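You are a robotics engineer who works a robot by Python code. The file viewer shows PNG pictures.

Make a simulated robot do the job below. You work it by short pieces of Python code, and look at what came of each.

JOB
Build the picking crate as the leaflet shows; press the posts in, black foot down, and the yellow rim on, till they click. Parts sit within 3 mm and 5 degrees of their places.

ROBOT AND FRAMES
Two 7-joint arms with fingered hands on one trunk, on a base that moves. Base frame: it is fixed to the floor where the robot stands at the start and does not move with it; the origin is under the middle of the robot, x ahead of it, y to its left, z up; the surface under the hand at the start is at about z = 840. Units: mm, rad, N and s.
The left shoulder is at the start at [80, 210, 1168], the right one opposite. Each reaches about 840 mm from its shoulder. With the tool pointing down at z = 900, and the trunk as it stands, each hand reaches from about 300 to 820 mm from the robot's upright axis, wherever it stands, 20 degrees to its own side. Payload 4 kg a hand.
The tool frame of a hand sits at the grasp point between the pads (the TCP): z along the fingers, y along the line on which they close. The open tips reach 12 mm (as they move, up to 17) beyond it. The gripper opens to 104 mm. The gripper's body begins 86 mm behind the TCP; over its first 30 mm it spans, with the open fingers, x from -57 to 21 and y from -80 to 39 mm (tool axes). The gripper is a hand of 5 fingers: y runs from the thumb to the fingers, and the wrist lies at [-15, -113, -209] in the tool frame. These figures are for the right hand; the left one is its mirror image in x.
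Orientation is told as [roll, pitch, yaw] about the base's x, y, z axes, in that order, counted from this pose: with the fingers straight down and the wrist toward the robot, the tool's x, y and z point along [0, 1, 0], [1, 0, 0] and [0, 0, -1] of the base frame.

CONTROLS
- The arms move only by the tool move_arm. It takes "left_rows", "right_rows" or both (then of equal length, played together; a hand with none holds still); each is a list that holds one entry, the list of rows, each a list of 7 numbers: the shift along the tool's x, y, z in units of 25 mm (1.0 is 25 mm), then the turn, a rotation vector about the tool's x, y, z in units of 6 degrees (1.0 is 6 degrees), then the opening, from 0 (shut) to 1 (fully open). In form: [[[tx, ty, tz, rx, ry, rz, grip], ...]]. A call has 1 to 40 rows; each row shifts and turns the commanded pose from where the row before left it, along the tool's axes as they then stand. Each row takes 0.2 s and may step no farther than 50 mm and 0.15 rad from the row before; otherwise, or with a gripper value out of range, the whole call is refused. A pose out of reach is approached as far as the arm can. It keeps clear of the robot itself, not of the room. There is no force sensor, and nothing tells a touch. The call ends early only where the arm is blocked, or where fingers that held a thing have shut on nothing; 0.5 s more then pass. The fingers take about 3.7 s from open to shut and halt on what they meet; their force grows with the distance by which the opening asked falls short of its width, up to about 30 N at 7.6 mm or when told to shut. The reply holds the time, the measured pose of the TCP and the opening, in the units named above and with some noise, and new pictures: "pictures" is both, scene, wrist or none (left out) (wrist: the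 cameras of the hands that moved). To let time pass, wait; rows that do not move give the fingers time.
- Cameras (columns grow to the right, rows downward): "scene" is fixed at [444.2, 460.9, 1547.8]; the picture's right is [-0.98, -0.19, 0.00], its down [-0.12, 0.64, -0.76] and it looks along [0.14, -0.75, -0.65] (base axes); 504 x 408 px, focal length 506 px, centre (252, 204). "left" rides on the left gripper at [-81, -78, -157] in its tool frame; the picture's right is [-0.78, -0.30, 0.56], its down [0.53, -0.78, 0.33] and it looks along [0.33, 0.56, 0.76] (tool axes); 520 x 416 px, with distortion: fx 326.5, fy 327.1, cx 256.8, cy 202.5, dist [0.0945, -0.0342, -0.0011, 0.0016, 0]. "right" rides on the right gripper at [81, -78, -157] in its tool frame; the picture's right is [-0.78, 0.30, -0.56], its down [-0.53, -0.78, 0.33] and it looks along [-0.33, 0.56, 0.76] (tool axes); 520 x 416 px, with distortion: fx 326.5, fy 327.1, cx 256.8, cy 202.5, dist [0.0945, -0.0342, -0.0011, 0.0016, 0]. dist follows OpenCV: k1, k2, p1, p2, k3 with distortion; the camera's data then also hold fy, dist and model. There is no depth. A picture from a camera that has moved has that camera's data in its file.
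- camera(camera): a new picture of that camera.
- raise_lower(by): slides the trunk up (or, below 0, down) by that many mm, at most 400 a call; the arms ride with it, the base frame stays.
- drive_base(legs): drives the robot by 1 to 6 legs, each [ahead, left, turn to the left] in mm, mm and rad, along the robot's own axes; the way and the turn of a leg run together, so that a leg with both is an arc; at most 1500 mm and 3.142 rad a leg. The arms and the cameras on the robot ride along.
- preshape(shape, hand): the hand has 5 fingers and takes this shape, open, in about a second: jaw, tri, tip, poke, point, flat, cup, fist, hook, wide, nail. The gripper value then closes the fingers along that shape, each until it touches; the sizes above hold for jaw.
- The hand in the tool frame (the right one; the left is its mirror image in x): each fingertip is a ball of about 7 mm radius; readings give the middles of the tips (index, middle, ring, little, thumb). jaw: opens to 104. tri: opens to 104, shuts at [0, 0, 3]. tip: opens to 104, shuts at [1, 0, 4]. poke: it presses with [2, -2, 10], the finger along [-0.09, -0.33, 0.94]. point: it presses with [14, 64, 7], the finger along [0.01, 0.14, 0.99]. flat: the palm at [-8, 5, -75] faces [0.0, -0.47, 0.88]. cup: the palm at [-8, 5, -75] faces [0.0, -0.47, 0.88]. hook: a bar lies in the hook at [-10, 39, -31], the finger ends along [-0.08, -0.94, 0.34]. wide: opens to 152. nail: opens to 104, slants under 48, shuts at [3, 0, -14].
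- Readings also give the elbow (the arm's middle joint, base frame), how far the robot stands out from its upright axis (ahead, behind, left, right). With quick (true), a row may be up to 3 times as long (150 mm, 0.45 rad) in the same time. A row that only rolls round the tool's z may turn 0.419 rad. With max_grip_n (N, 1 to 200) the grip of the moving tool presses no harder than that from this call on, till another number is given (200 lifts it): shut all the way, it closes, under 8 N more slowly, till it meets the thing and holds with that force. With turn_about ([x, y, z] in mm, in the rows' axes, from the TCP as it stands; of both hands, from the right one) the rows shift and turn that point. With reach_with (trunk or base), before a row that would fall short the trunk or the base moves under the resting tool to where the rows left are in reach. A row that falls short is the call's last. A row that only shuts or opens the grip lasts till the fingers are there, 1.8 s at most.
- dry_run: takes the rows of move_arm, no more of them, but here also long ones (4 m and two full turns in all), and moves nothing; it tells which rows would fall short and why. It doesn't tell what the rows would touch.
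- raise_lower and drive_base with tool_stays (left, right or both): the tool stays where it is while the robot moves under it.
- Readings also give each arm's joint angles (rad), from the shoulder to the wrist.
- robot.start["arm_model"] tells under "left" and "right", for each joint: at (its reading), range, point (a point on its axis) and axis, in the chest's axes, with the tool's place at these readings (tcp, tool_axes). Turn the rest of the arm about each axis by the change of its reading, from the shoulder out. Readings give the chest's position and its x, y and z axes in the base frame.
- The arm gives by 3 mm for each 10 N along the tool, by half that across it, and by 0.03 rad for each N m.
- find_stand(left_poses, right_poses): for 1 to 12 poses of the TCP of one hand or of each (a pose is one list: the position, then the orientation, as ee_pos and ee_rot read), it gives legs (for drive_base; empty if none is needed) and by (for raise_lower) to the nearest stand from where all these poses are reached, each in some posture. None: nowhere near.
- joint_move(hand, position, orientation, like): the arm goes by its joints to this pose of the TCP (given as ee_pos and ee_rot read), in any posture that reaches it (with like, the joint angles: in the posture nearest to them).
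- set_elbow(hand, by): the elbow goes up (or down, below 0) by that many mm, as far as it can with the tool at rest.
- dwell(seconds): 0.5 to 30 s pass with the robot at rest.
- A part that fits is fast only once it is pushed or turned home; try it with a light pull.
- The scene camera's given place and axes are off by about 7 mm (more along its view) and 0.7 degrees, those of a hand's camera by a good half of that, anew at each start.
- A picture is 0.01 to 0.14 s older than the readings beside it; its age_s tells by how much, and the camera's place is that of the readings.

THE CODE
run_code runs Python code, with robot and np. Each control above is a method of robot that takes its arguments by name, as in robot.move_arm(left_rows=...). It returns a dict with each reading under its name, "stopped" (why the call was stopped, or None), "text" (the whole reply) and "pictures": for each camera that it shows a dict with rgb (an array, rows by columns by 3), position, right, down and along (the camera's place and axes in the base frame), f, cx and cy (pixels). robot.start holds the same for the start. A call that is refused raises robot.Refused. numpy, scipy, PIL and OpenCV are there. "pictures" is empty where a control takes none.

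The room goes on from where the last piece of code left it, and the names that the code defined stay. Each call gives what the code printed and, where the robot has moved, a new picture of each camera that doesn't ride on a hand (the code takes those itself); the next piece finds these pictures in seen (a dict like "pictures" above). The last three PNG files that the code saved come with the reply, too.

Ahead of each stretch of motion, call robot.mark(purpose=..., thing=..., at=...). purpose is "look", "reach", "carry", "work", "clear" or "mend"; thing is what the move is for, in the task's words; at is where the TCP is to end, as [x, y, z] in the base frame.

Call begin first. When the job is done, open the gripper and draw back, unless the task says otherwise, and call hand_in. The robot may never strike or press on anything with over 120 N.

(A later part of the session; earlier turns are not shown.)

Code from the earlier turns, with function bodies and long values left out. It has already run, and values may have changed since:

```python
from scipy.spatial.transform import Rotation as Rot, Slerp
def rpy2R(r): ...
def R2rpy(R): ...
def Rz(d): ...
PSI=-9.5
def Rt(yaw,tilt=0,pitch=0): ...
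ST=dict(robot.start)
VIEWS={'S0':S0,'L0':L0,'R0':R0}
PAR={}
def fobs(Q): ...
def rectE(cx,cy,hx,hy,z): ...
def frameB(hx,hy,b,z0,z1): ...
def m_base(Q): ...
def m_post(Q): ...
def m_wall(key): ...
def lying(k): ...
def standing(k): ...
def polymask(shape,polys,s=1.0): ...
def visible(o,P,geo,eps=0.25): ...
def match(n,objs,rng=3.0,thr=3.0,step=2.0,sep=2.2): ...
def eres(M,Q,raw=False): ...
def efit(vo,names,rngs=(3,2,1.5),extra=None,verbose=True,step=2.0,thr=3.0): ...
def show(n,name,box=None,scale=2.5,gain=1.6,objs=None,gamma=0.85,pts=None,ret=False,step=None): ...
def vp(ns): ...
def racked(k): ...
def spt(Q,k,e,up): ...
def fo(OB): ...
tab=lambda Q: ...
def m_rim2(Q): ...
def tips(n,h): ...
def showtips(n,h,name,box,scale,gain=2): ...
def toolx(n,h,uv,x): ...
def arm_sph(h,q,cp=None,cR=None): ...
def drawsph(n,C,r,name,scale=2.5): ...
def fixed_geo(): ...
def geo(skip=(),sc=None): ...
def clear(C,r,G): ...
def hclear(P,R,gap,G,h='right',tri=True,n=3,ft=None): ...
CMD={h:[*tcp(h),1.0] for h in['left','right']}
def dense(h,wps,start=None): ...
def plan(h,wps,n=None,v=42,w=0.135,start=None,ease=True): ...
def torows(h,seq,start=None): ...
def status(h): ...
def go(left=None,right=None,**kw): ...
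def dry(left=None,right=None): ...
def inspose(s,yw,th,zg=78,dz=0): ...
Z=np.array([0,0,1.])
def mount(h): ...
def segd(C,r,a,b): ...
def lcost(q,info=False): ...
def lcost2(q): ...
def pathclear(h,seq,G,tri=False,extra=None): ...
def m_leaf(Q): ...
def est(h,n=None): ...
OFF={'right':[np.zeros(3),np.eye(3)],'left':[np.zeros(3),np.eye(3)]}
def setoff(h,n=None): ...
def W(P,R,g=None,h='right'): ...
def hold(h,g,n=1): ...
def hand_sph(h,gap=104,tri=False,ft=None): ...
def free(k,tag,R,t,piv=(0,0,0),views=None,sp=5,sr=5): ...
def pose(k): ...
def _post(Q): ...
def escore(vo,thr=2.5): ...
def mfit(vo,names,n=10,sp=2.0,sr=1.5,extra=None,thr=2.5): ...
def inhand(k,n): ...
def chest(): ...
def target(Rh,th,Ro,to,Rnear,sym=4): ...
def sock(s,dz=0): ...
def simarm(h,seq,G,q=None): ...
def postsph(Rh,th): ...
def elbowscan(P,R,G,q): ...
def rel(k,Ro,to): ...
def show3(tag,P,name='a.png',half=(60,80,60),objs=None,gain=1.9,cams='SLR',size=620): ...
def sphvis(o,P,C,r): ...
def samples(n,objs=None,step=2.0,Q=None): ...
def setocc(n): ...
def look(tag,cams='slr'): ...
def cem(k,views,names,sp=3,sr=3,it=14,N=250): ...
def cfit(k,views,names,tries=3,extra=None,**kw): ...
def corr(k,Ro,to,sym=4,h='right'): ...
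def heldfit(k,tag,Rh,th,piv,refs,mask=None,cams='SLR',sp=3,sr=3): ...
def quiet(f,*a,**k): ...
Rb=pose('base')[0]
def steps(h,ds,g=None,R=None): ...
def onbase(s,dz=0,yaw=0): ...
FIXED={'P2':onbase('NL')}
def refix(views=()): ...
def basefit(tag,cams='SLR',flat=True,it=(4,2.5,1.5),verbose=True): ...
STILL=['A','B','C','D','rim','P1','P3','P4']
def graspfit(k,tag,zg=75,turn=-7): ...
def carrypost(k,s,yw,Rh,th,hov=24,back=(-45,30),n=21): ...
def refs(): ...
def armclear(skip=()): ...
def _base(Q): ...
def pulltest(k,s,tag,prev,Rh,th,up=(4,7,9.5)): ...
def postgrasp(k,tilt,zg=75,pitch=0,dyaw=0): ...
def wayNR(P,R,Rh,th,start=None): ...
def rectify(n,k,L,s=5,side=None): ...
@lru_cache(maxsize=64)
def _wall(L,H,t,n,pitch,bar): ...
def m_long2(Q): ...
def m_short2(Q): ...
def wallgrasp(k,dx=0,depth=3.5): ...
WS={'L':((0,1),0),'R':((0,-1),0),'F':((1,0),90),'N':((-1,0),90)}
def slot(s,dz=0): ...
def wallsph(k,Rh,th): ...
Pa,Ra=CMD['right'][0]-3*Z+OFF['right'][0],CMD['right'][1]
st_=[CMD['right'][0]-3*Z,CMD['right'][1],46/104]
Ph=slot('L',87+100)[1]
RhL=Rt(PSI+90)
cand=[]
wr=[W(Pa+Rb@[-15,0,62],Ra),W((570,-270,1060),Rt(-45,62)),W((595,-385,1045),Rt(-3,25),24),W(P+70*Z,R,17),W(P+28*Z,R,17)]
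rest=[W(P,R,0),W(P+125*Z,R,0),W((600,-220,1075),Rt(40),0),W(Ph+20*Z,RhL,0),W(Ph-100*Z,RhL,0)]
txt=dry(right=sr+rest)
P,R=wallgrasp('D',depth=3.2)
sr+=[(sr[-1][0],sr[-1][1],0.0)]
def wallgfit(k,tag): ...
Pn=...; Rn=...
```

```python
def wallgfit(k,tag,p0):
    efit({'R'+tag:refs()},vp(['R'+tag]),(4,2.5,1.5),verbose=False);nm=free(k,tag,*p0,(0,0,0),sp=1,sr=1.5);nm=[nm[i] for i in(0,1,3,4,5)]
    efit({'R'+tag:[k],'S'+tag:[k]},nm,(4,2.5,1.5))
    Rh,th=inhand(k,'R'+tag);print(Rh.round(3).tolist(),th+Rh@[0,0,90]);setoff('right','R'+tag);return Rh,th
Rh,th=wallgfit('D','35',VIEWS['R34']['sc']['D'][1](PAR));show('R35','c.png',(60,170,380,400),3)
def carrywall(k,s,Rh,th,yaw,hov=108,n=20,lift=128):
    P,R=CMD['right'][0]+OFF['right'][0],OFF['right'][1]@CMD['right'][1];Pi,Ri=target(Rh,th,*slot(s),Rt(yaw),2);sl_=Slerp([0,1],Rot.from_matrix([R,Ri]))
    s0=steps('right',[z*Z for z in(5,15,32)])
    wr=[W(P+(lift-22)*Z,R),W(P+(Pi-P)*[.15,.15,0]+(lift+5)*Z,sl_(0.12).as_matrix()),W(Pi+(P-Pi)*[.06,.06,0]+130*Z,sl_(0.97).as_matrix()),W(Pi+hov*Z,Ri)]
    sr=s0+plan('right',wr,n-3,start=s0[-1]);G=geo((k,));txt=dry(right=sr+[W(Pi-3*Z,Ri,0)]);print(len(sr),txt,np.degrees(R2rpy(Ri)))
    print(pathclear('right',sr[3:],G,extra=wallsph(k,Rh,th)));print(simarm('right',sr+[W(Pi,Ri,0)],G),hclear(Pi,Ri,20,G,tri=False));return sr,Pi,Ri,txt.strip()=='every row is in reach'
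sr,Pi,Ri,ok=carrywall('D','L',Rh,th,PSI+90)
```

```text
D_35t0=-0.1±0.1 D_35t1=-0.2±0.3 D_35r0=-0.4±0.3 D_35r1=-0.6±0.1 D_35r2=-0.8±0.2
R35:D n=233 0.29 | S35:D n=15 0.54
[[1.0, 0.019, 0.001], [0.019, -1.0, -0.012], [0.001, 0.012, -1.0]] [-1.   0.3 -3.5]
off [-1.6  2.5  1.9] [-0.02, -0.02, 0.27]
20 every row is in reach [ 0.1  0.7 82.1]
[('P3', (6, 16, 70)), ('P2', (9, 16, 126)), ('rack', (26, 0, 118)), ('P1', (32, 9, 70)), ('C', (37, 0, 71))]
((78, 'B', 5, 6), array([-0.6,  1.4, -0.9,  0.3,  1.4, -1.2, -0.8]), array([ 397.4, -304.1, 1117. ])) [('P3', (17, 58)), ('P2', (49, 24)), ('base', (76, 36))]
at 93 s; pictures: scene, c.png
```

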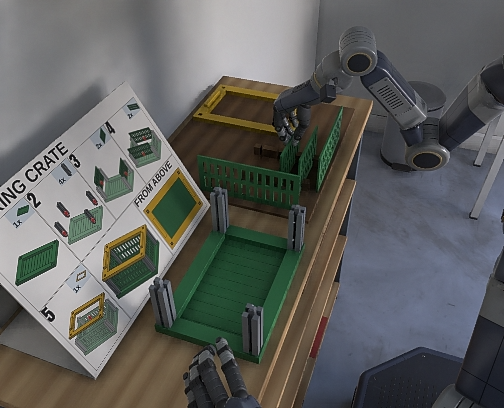

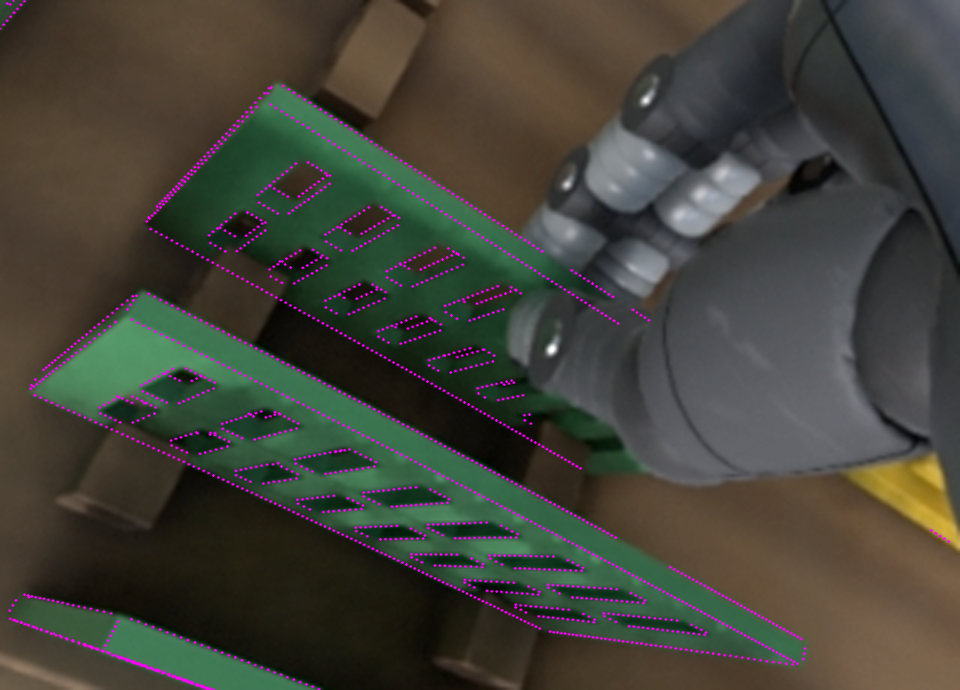

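```python
sr,Pi,Ri,ok=quiet(carrywall,'D','L',Rh,th,PSI+90,hov=110,n=22);assert ok
robot.mark(purpose='carry',thing='short wall',at=(Pi+110*Z).tolist())
go(right=sr);print(ST['right_fingertips'])
def wrel(k,s):
    Ro,to=slot(s);R,t=pose(k);L=PAR['LL' if k in'AB' else 'SL'];i=min((0,180),key=lambda a:Rot.from_matrix(Ro.T@R@Rz(a)).magnitude());R=R@Rz(i)
    print(k,'ends (along,across,z)',[((t+R@[e*L/2,0,0]-to)@Ro-[e*L/2,0,0]).round(2).tolist() for e in(-1,1)],'rot',np.degrees(Rot.from_matrix(Ro.T@R).as_rotvec()).round(2).tolist())
look('36');nm=heldfit('D','36',Rh,th,(0,0,84),refs(),sp=1.2,sr=4);wrel('D','L');Rh,th=inhand('D','R36');setoff('right','R36');print(Rh.round(3).tolist(),th+Rh@[0,0,90])
show3('36',slot('L',130)[1],half=(120,130,125))
```

```text
right t 98.2 pos [ 611.8   16.3 1055.2] err [-1.4  1.2  3.3] rot err [0.14, 0.06, -0.23] gap 0.2 q [-0.649, 1.651, -0.846, 0.276, 1.304, -1.347, -0.724] elbow [401.6, -292.2, 1178.4]
[[5.9, 7.3, 3.1], [-10.6, 5.5, 3.9], [-26.8, 4.6, 0.3], [-42.6, 2.8, -11.8], [0.7, -6.9, 2.7]]

L36:base n=530 0.16 | L36:rim n=46 0.16 | L36:P1 n=140 0.13 | L36:P2 n=348 0.10 | L36:P3 n=171 0.15 | L36:P4 n=190 0.11 | L36:A n=124 0.13

R36:base n=357 0.25 | R36:P2 n=95 0.22 | R36:P3 n=111 0.11
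cem [264, 245, 264]
D_36t0=-1.0±0.1 D_36t1=0.6±0.1 D_36t2=0.2±0.1 D_36r0=-3.6±0.1 D_36r1=0.3±0.1 D_36r2=-7.9±0.0
S36:D n=158 0.20 | L36:D n=419 0.21 | R36:D n=478 0.28
D ends (along,across,z) [[-0.45, 4.16, 111.5], [-1.9, -15.72, 112.41]] rot [-3.52, -0.13, -8.34]
off [-1.7  1.5  3.5] [0.09, 0.08, -0.14]
[[0.988, 0.157, 0.0], [0.157, -0.986, 0.051], [0.008, -0.051, -0.999]] [ 0.   1.1 -3.6]
at 98 s; pictures: scene, a.png
```

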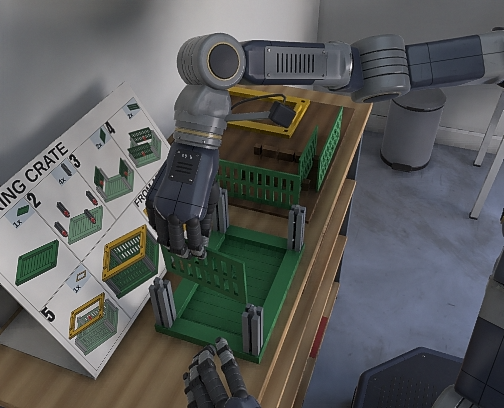

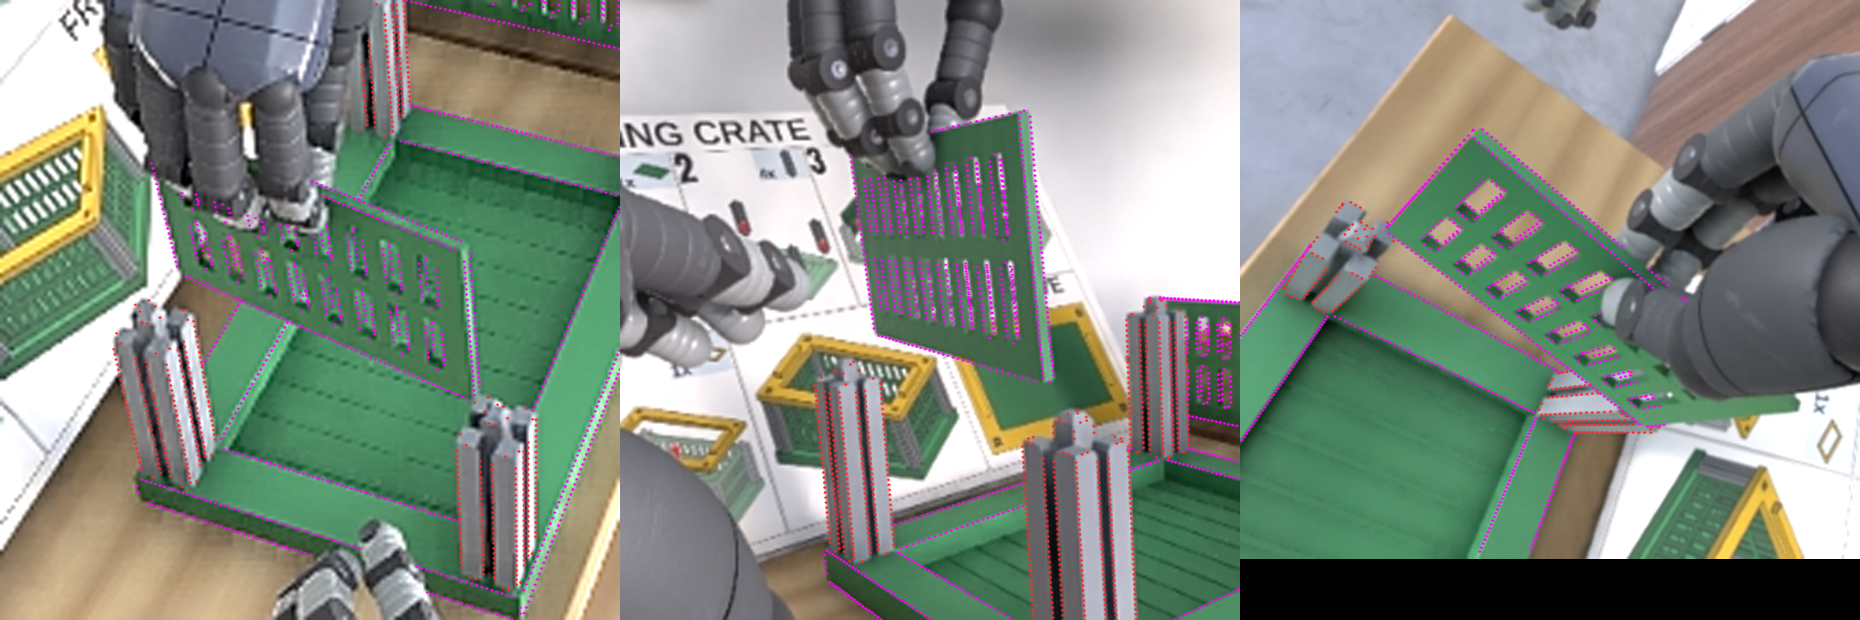

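```python
P,R=corr('D',*slot('L',94.5),2);sr=plan('right',[(P+9*Z,R,None)],3,ease=False)+[(P+4*Z,R,0),(P,R,0)]
txt=dry(right=sr+[(P-97*Z,R,0)]);print(txt);assert txt.strip()=='every row is in reach'
robot.mark(purpose='carry',thing='short wall',at=P.tolist())
go(right=sr);print(ST['right_fingertips'])
look('37');nm=heldfit('D','37',Rh,th,(0,0,84),refs(),sp=1,sr=1.2);wrel('D','L');Rh,th=inhand('D','R37');print(Rh.round(3).tolist(),th+Rh@[0,0,90])
show3('37',sock('NL',92)[1],half=(35,35,35));show3('37',sock('FL',92)[1],'b.png',half=(35,35,35))
```

```text
every row is in reach
right t 100.5 pos [ 611.3   16.7 1039. ] err [-3.1  1.3  4.4] rot err [0.05, -0.08, -0.1] gap 0.2 q [-0.641, 1.616, -0.78, 0.23, 1.356, -1.351, -0.941] elbow [398.5, -294.8, 1165.1]
[[5.9, 7.3, 3.1], [-10.6, 5.5, 3.9], [-26.8, 4.6, 0.3], [-42.6, 2.8, -11.8], [0.7, -6.9, 2.7]]

L37:base n=527 0.15 | L37:rim n=48 0.16 | L37:P1 n=139 0.14 | L37:P2 n=351 0.10 | L37:P3 n=171 0.13 | L37:P4 n=192 0.11 | L37:A n=122 0.13

R37:base n=336 0.34 | R37:P2 n=89 0.23 | R37:P3 n=181 0.12
cem [315, 315, 315]
D_37t0=0.4±0.1 D_37t1=-0.6±0.1 D_37t2=-0.9±0.1 D_37r0=-0.0±0.1 D_37r1=0.3±0.1 D_37r2=-0.0±0.1
S37:D n=209 0.17 | L37:D n=255 0.20 | R37:D n=472 0.32
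D ends (along,across,z) [[-0.95, -1.43, 94.04], [-0.95, -1.44, 93.68]] rot [-0.07, 0.15, -0.0]
[[0.987, 0.158, -0.005], [0.158, -0.986, 0.052], [0.003, -0.052, -0.999]] [-0.4  0.5 -2.8]
at 100 s; pictures: scene, a.png, b.png
```

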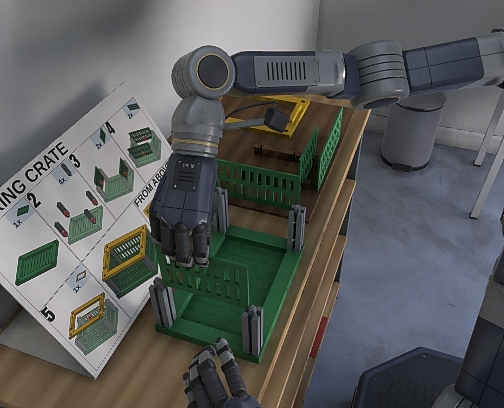

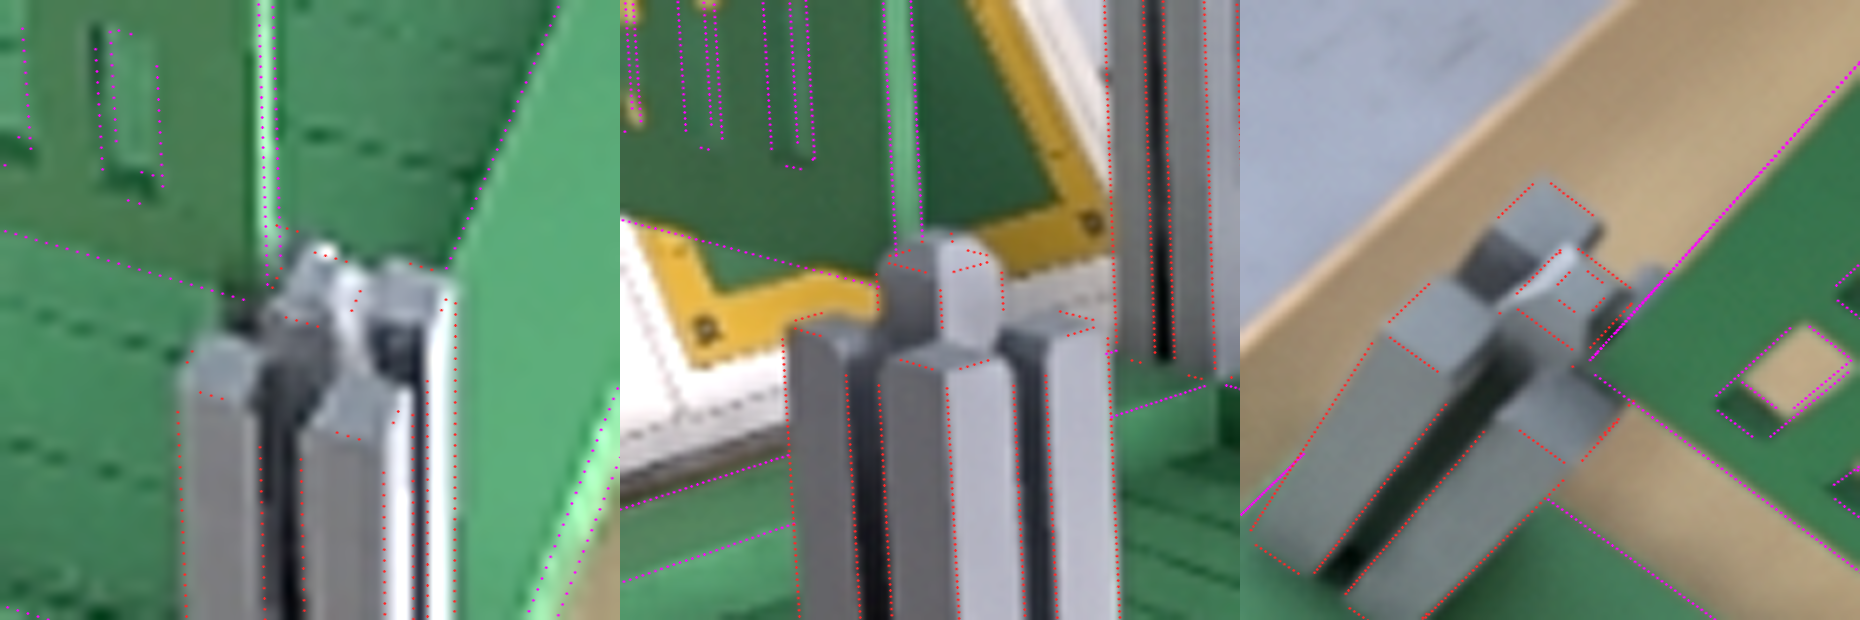

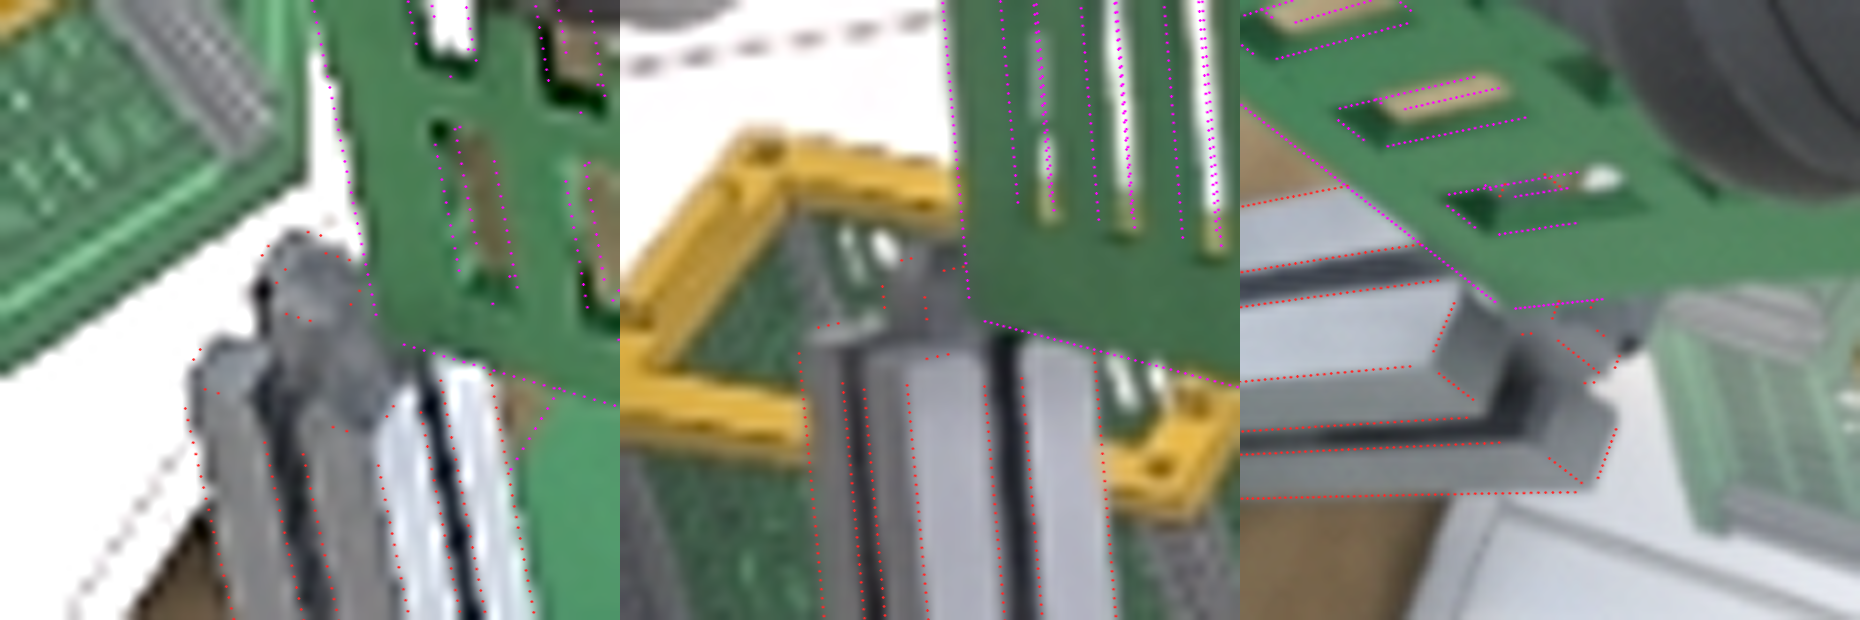

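```python
Rb=pose('base')[0];lat=Rb@[0.95,1.4,0]
robot.mark(purpose='carry',thing='short wall',at=(CMD['right'][0]+lat-14*Z).tolist())
go(right=steps('right',[lat-z*Z for z in(0.3,2,5,9,14)]));print(ST['right_fingertips'])
look('38');quiet(basefit,'38');nm=quiet(heldfit,'D','38',Rh,th,(0,0,84),refs(),sp=1.5,sr=1.5);wrel('D','L');Rh,th=inhand('D','R38');print(Rh.round(3).tolist(),th+Rh@[0,0,90],pose('base')[1])
show3('38',sock('NL',88)[1],half=(35,35,35),objs=[]);show3('38',sock('FL',88)[1],'b.png',half=(35,35,35),objs=[])
```

```text
right t 101.9 pos [ 612.9   18.6 1023.8] err [-2.6  2.   3.2] rot err [0.05, -0.03, 0.02] gap 0.2 q [-0.646, 1.595, -0.775, 0.222, 1.353, -1.33, -0.958] elbow [397.4, -292.6, 1159.8]
[[5.9, 7.3, 3.1], [-10.6, 5.5, 3.9], [-26.8, 4.6, 0.3], [-42.6, 2.8, -11.8], [0.7, -6.9, 2.7]]
D ends (along,across,z) [[-0.15, 0.73, 80.67], [-0.15, 0.47, 80.79]] rot [-0.47, -0.05, -0.11]
[[0.987, 0.161, -0.002], [0.161, -0.985, 0.059], [0.007, -0.059, -0.998]] [ 0.   0.8 -3.9] [594.7 -95.8 857.3]
at 102 s; pictures: scene, a.png, b.png
```

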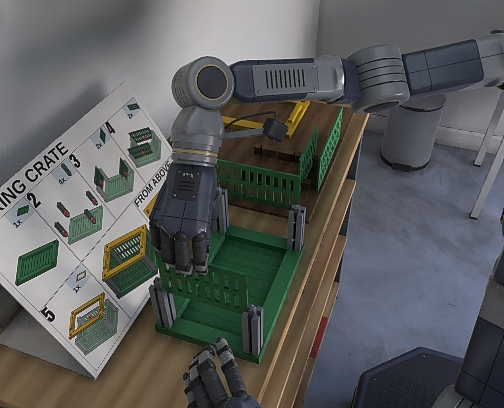

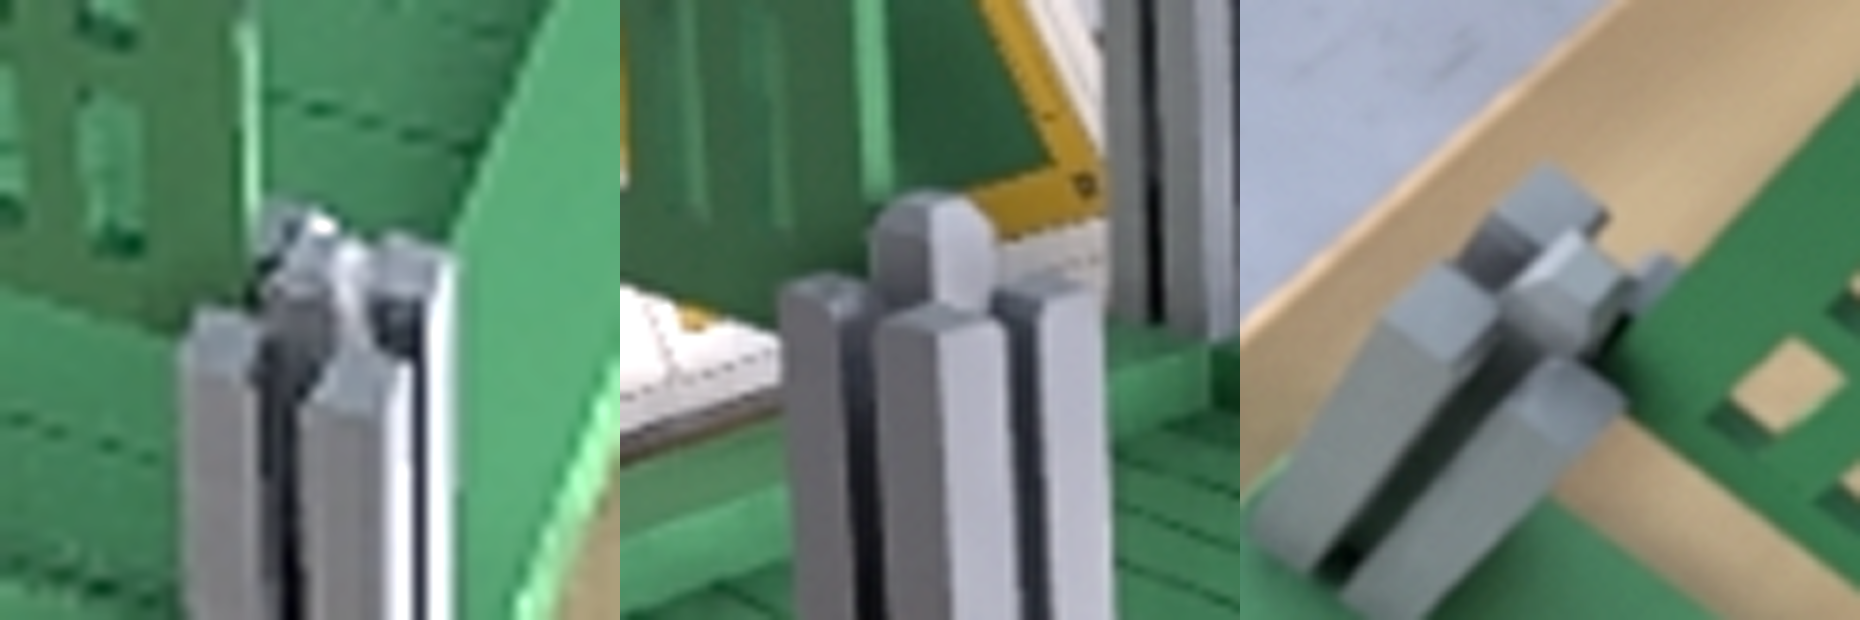

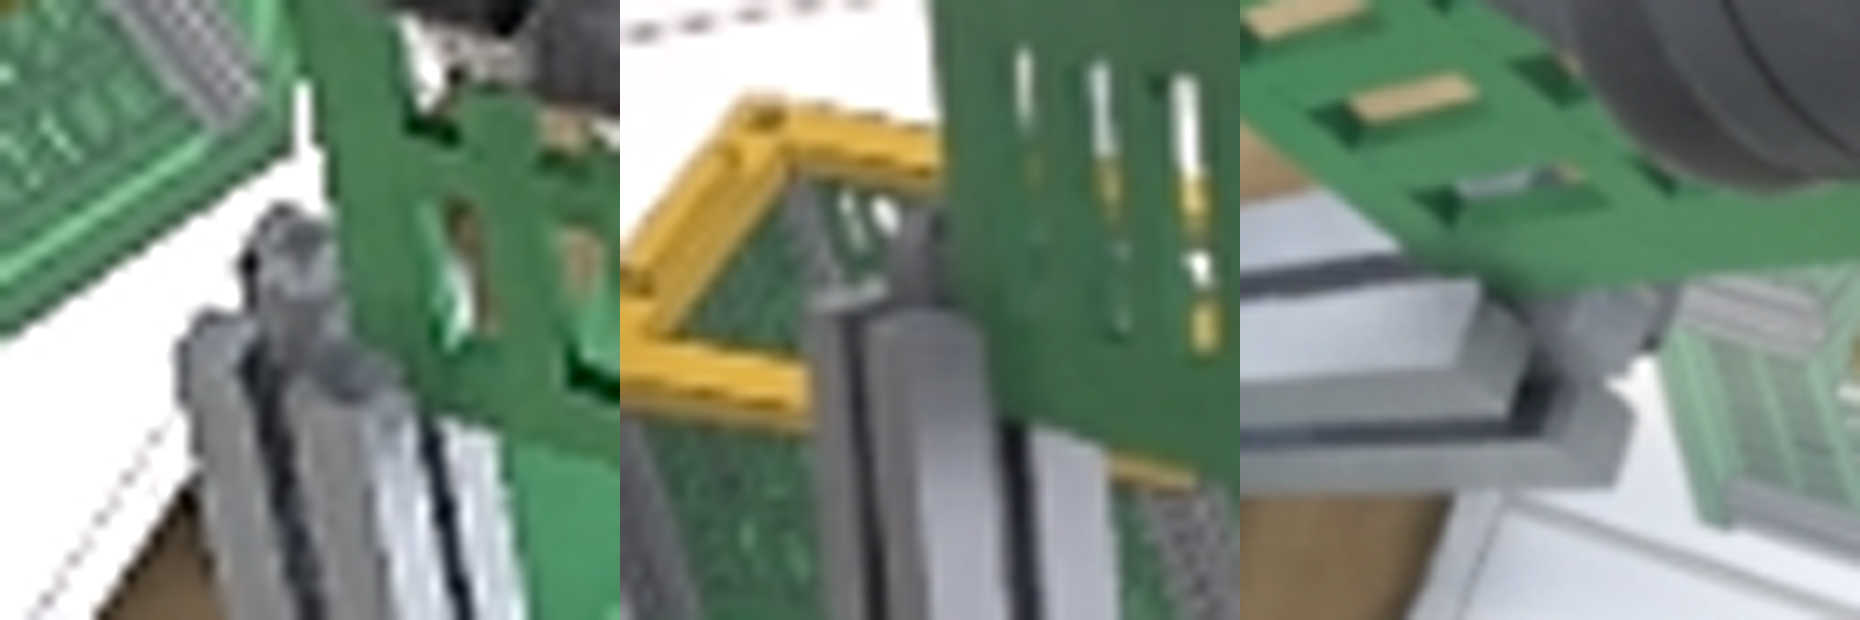

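```python
sr=plan('right',[(CMD['right'][0]+Rb@[0,-0.7,0]-81.5*Z,None,None)],v=14);txt=dry(right=sr);print(len(sr),txt);assert txt.strip()=='every row is in reach'
robot.mark(purpose='carry',thing='short wall',at=sr[-1][0].tolist())
go(right=sr);print(ST['right_fingertips'])
look('39');nm=quiet(heldfit,'D','39',Rh,th,(0,0,84),refs(),sp=1.5,sr=1.5);quiet(basefit,'39');quiet(efit,{c+'39':['D'] for c in'SLR'},nm);wrel('D','L');print(pose('base')[1])
show3('39',slot('L',50)[1],half=(110,110,110))
```

```text
8 every row is in reach
right t 103.8 pos [612.6  17.8 943.2] err [-2.8  1.9  4.1] rot err [0.17, -0.08, -0.16] gap 0.2 q [-0.621, 1.445, -0.826, 0.272, 1.393, -1.216, -1.011] elbow [395.2, -303.3, 1114.9]
[[6.1, 8.0, 4.0], [-11.9, 5.4, 5.1], [-26.8, 4.6, 0.3], [-42.6, 2.8, -11.8], [-0.6, -7.9, 2.4]]
D ends (along,across,z) [[-2.29, -1.12, 1.37], [-2.38, 1.95, -2.33]] rot [-0.13, 1.55, 1.29]
[595.1 -95.8 857.3]
at 104 s; pictures: scene, a.png
```

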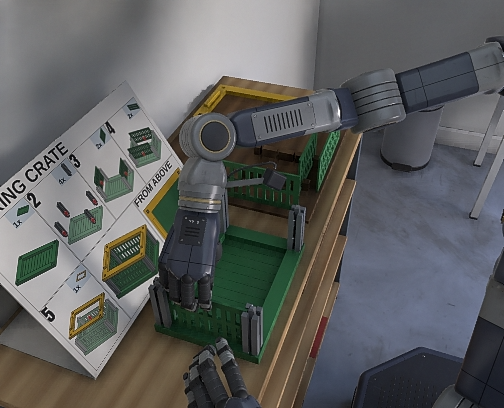

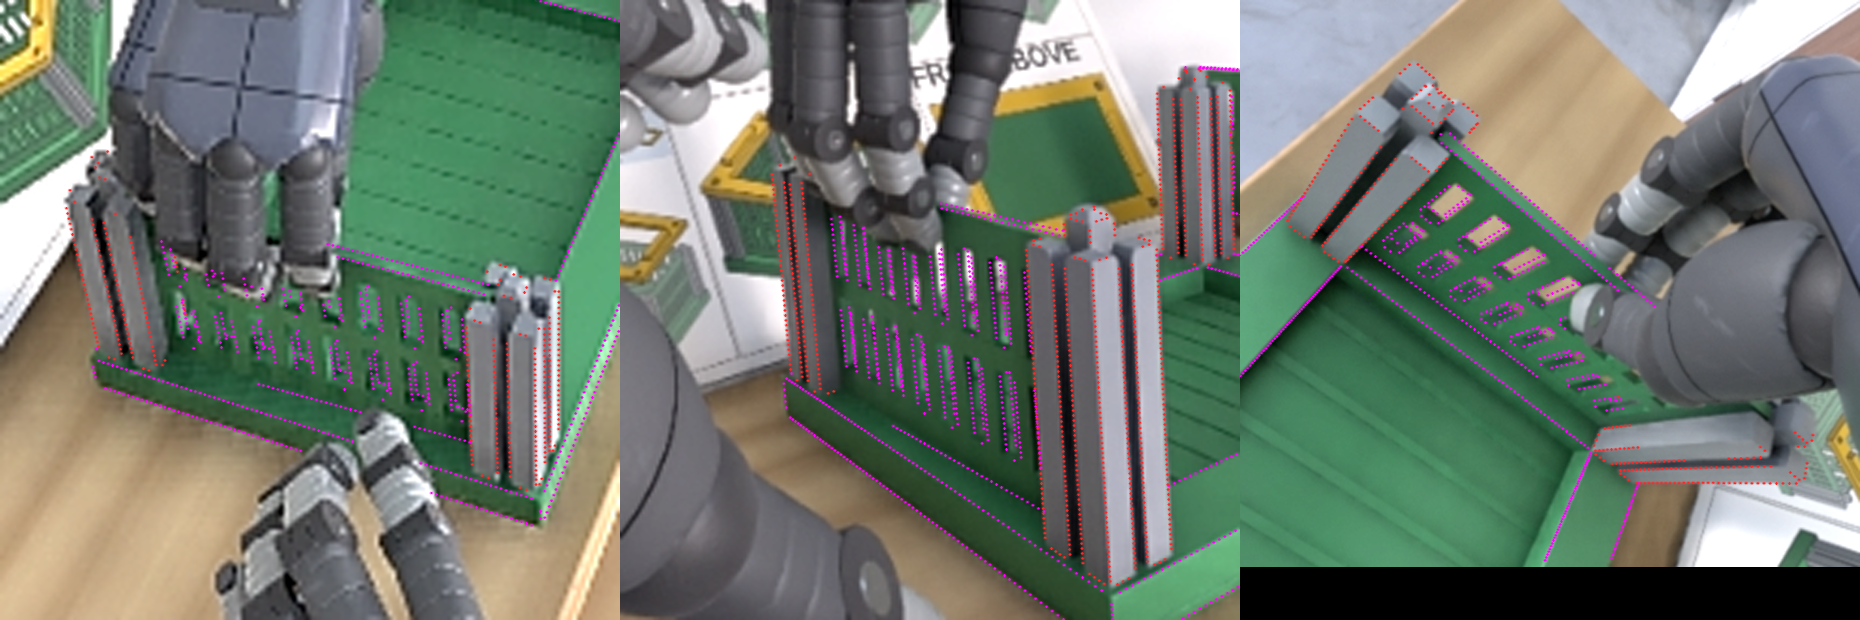

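```python
def seated(k,s,tag):
    nm=free(k,tag,*slot(s),(0,0,45),sp=2,sr=1);efit({c+tag:[k] for c in'SLR'},nm,(2,1.5));wrel(k,s);return (pose(k)[1]-slot(s)[1])[2]
z=seated('D','L','39');assert abs(z)<1.2
FIXED['D']=onbase(*[WS['L'][0],0,WS['L'][1]]);refix()
P,R=wallgrasp('C',depth=2.8);P=P+R[:,1]*1.0
Pa,Ra=CMD['right'][0]+OFF['right'][0],CMD['right'][1];st_=[CMD['right'][0],Ra,20/104]
wr=[W(Pa+45*Z,Ra),W((590,-100,1020),Rt(62)),W((530,-360,1020),Rt(2),16),W(P+62*Z,R,16),W(P+24*Z,R,16)]
sr=plan('right',wr,18,start=st_);txt=dry(right=sr+[W(P,R,0),W(P+110*Z,R,0)]);print(len(sr),txt,pathclear('right',sr,geo())[:4],simarm('right',sr,geo()));assert txt.strip()=='every row is in reach'
robot.mark(purpose='clear',thing='short wall',at=Pa.tolist())
go(right=hold('right',20))
robot.mark(purpose='reach',thing='short wall',at=(P+24*Z).tolist())
go(right=sr);print(ST['right_fingertips']);look('40');basefit('40');print(pose('base')[1]);setoff('right','R40')
show('R40','a.png',scale=2);show('L40','b.png',scale=2)
```

```text
D_39t0=0.2±0.1 D_39t1=0.2±0.0 D_39t2=0.2±0.1 D_39r0=-0.1±0.1 D_39r1=-0.4±0.1 D_39r2=0.2±0.1
S39:D n=115 0.23 | L39:D n=124 0.24 | R39:D n=375 0.25
D ends (along,across,z) [[0.49, 0.01, -0.3], [0.49, 0.38, 0.72]] rot [-0.01, -0.43, 0.15]
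18 every row is in reach [('D', (8, 0, 25)), ('C', (10, 17, 69)), ('B', (17, 17, 69)), ('P3', (28, 0, 58))] ((84, 'B', 8, 6), array([ 0.9,  1.2, -1.4,  2.1,  0.8, -1.6,  1. ]), array([ 250.7, -669.2, 1069. ]))
right t 105.2 pos [612.3  16.  942. ] err [-3.1  0.1  2.9] rot err [0.17, -0.02, -0.16] gap 18.4 q [-0.623, 1.445, -0.826, 0.271, 1.393, -1.216, -1.011] elbow [395.2, -303.3, 1114.9]
right t 109.9 pos [ 508.8 -426.   958.7] err [-0.8  1.4  2.2] rot err [0.31, -0.01, 0.19] gap 16.0 q [0.812, 1.07, -1.237, 2.087, 0.677, -1.716, 0.906] elbow [249.4, -646.2, 1016.9]
[[5.8, 16.0, 3.2], [-11.4, 14.8, 4.4], [-27.3, 16.3, -0.1], [-41.7, 17.4, -11.9], [-0.1, -16.5, 2.6]]
base_40t0=0.0±0.1 base_40t1=-0.1±0.1 base_40r2=-0.0±0.0
S40:base n=281 0.18 | S40:rim n=261 0.13 | S40:P1 n=61 0.17 | S40:P2 n=71 0.13 | S40:P3 n=94 0.13 | S40:P4 n=56 0.19 | S40:A n=137 0.20 | S40:C n=20 0.13 | S40:D n=170 0.17 | L40:base n=419 0.17 | L40:rim n=42 0.14 | L40:P1 n=140 0.13 | L40:P2 n=376 0.11 | L40:P3 n=86 0.15 | L40:P4 n=206 0.10 | L40:A n=120 0.16 | L40:D n=134 0.28 | R40:base n=10 0.24 | R40:rim n=42 0.15 | R40:P1 n=4 0.17 | R40:A n=481 0.17 | R40:B n=734 0.18 | R40:C n=338 0.25
[595.2 -95.9 857.3]
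off [-1.3  1.2  2.6] [0.3, 0.08, 0.18]
at 110 s; pictures: scene, a.png, b.png
```

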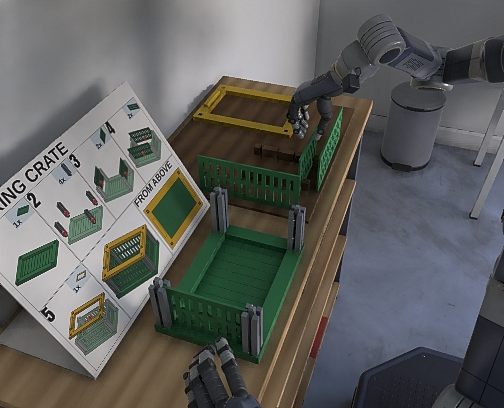

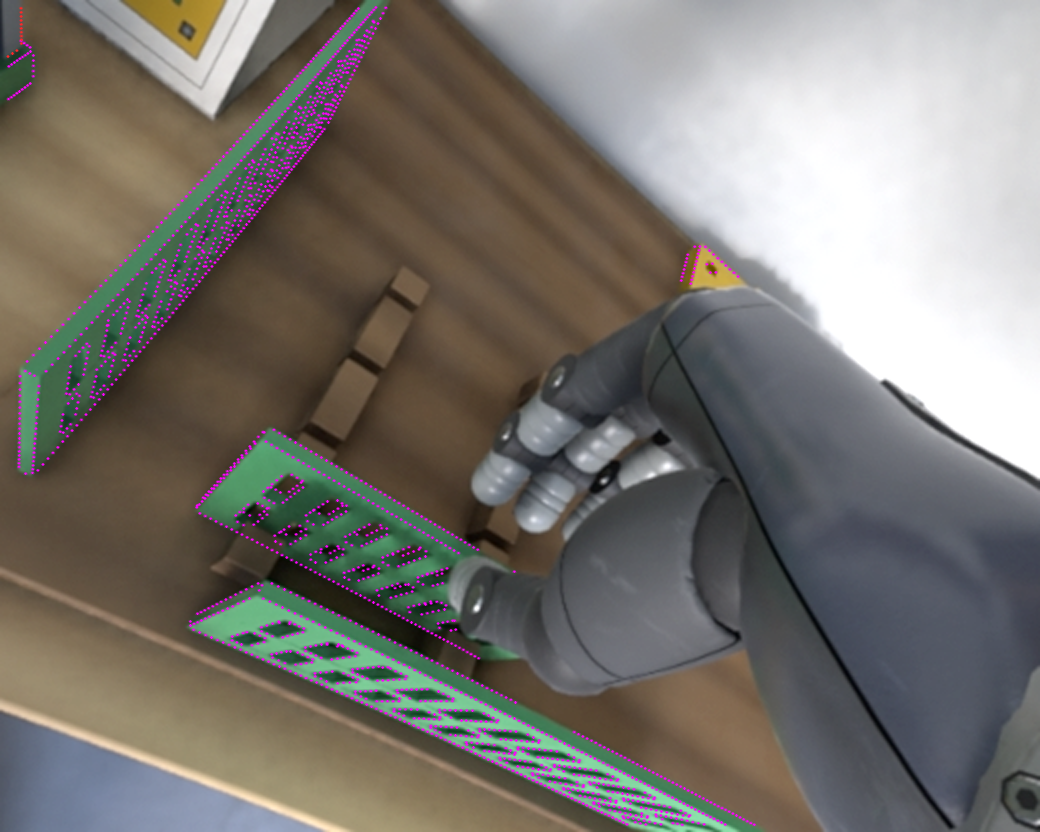

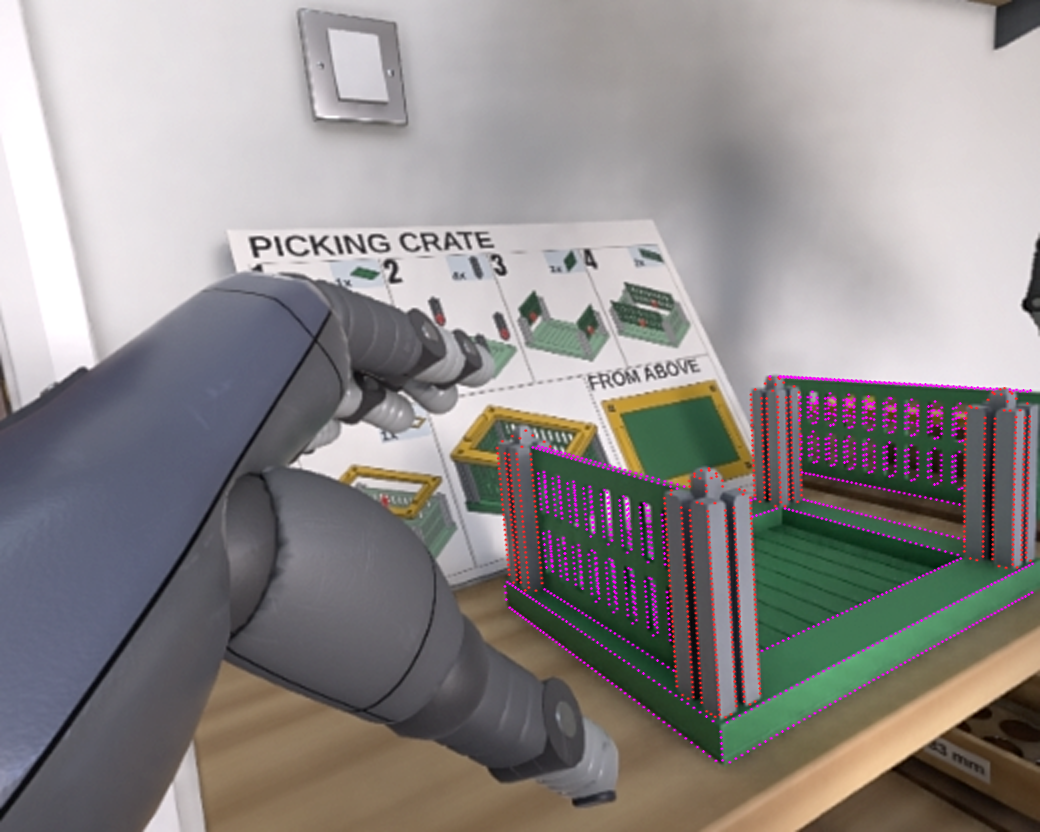

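```python
P,R=wallgrasp('C',depth=3.0);P=P+R[:,1]*1.2;p0=pose('C')
sr=plan('right',[W(P,R,16)],v=12);sr+=[(sr[-1][0],sr[-1][1],0.0)]
robot.mark(purpose='reach',thing='short wall',at=P.tolist())
r=go(right=sr,max_grip_n=10);print(ST['right_fingertips'])
look('41');STILL.remove('C');RhD,thD=inhand('D','R37') if False else (np.array([[0.987,0.158,-0.003],[0.158,-0.986,0.054],[0.005,-0.054,-0.9985]]),None)
u_,s_,v_=np.linalg.svd(RhD);RhD=u_@v_
Rh,th=wallgfit('C','41',p0);show('R41','a.png',scale=2)
top=th+Rh@[0,0,90];top[1]=0.8;Rh,th=RhD,top-RhD@[0,0,90]
def carrywall(k,s,Rh,th,yaw,hov=110,n=20,away=(0,0,0),turn=0,first=(5,15,30)):
    P,R=CMD['right'][0]+OFF['right'][0],OFF['right'][1]@CMD['right'][1];Pi,Ri=target(Rh,th,*slot(s),Rt(yaw),2);R1_=Rz(turn)@R;sl_=Slerp([0,1],Rot.from_matrix([R1_,Ri]));away=np.array(away,float)
    s0=steps('right',[z*Z for z in first])
    wr=[W(P+away+106*Z,R1_),W(P+away+(Pi-P)*[.15,.15,0]+136*Z,sl_(0.12).as_matrix()),W(Pi+(P-Pi)*[.06,.06,0]+130*Z,sl_(0.97).as_matrix()),W(Pi+hov*Z,Ri)]
    sr=s0+plan('right',wr,n-3,start=s0[-1]);G=geo((k,));txt=dry(right=sr+[W(Pi-3*Z,Ri,0)]);print(len(sr),txt,np.degrees(R2rpy(Ri)))
    print(pathclear('right',sr[2:],G,extra=wallsph(k,Rh,th)));print(simarm('right',sr+[W(Pi,Ri,0)],G),hclear(Pi,Ri,20,G,tri=False));return sr,Pi,Ri,txt.strip()=='every row is in reach'
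sr,Pi,Ri,ok=carrywall('C','R',Rh,th,PSI+90,away=Rb@[30,0,0],turn=9)
```

```text
right t 112.2 pos [ 507.7 -427.   936.4] err [-1.6  0.2  3.2] rot err [-0.09, 0.21, 0.17] gap 0.8 q [0.84, 1.012, -1.316, 2.086, 0.597, -1.672, 0.904] elbow [243.4, -641.2, 1002.4]
[[5.0, 6.4, 3.5], [-11.6, 6.7, 3.1], [-28.7, 7.2, 0.7], [-42.5, 5.8, -11.6], [0.0, -7.1, 2.7]]
C_41t0=0.0±0.1 C_41t1=-0.7±0.1 C_41r0=0.3±0.1 C_41r1=0.5±0.1 C_41r2=-0.7±0.1
R41:C n=387 0.20 | S41:C n=17 0.16
[[1.0, 0.012, -0.011], [0.012, -1.0, 0.01], [-0.011, -0.01, -1.0]] [-0.4  0.5 -2.2]
off [-1.9  0.7  3.1] [-0.09, 0.23, 0.17]
20 every row is in reach [-0.2 -3.1 90. ]
[('rack', (3, 0, 118)), ('P1', (7, 17, 70)), ('P4', (9, 17, 126)), ('B', (19, 0, 70)), ('board', (26, 0, 126))]
((89, 'B', 20, 6), array([ 0.2,  1.3, -1.2,  1.2,  1.7, -1.3, -0.9]), array([ 381.6, -537.8, 1070.7])) [('P1', (21, 58)), ('P4', (47, 23)), ('A', (67, 65))]
at 112 s; pictures: scene, a.png
```

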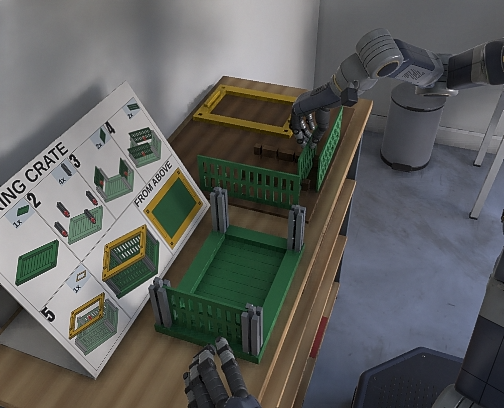

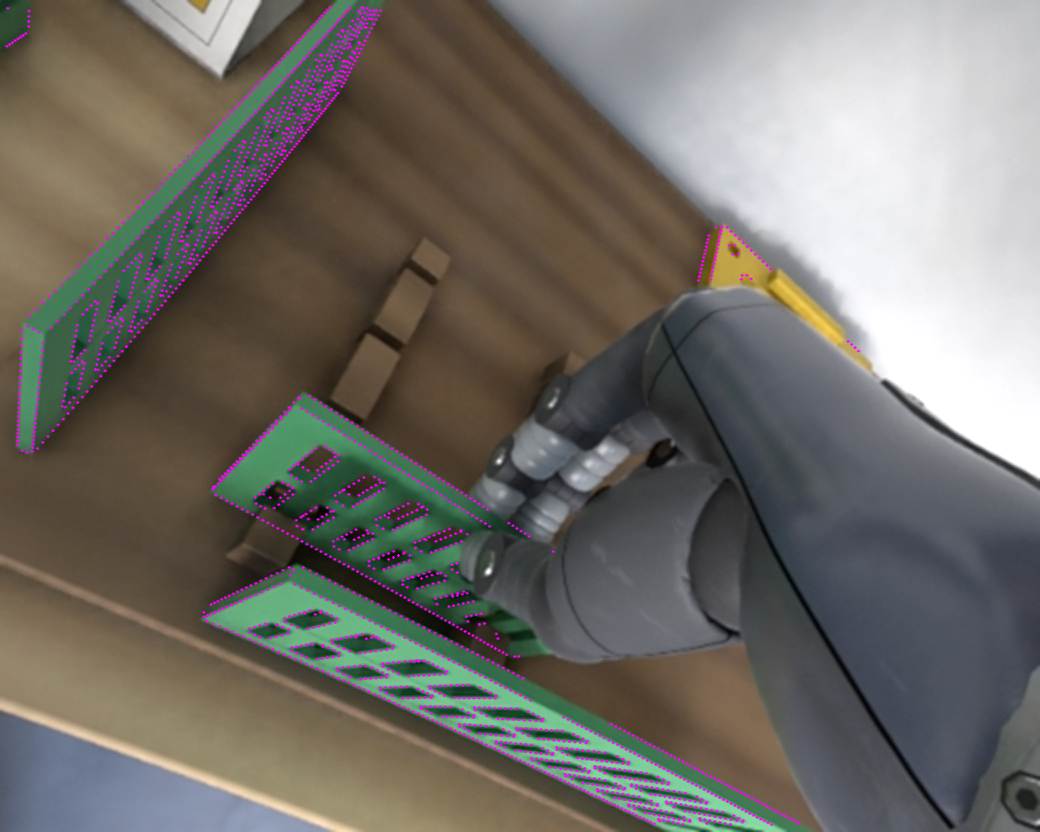

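```python
sr,Pi,Ri,ok=quiet(carrywall,'C','R',Rh,th,PSI+90,away=Rb@[30,0,0],turn=9,first=(5,17,36));assert ok
robot.mark(purpose='carry',thing='short wall',at=(Pi+110*Z).tolist())
go(right=sr);print(ST['right_fingertips'])
look('42');nm=heldfit('C','42',Rh,th,(0,0,84),refs(),sp=1.2,sr=3);wrel('C','R');Rh,th=inhand('C','R42');setoff('right','R42');print(Rh.round(3).tolist(),th+Rh@[0,0,90])
show3('42',slot('R',130)[1],half=(120,130,125))
```

```text
right t 116.7 pos [ 575.9 -210.2 1054.2] err [-2.7  0.6  2.2] rot err [0.37, 0.13, 0.21] gap 0.1 q [0.105, 1.377, -0.876, 1.168, 1.583, -1.592, -0.738] elbow [401.0, -513.9, 1097.3]
[[4.9, 7.6, 3.9], [-11.6, 6.7, 3.1], [-27.6, 5.7, 0.0], [-42.5, 5.8, -11.6], [0.2, -6.6, 3.0]]

L42:base n=422 0.16 | L42:rim n=49 0.15 | L42:P1 n=140 0.15 | L42:P2 n=378 0.11 | L42:P3 n=91 0.15 | L42:P4 n=206 0.10 | L42:A n=140 0.13 | L42:D n=139 0.26

R42:base n=326 0.23 | R42:P1 n=176 0.13 | R42:P2 n=82 0.33 | R42:P3 n=1 0.46 | R42:P4 n=93 0.20 | R42:A n=4 0.11 | R42:D n=95 0.15
cem [369, 369, 369]
C_42t0=-0.3±0.1 C_42t1=0.9±0.1 C_42t2=0.9±0.1 C_42r0=2.0±0.1 C_42r1=-0.7±0.1 C_42r2=1.0±0.1
S42:C n=132 0.20 | L42:C n=264 0.20 | R42:C n=374 0.17
C ends (along,across,z) [[-0.08, 3.26, 109.77], [-0.11, 5.54, 110.65]] rot [2.53, -0.35, 0.96]
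off [-2.1  0.6  2.3] [0.35, 0.15, 0.17]
[[0.99, 0.141, 0.008], [0.141, -0.99, 0.019], [0.01, -0.018, -1.0]] [-0.1  1.5 -3. ]
at 117 s; pictures: scene, a.png
```

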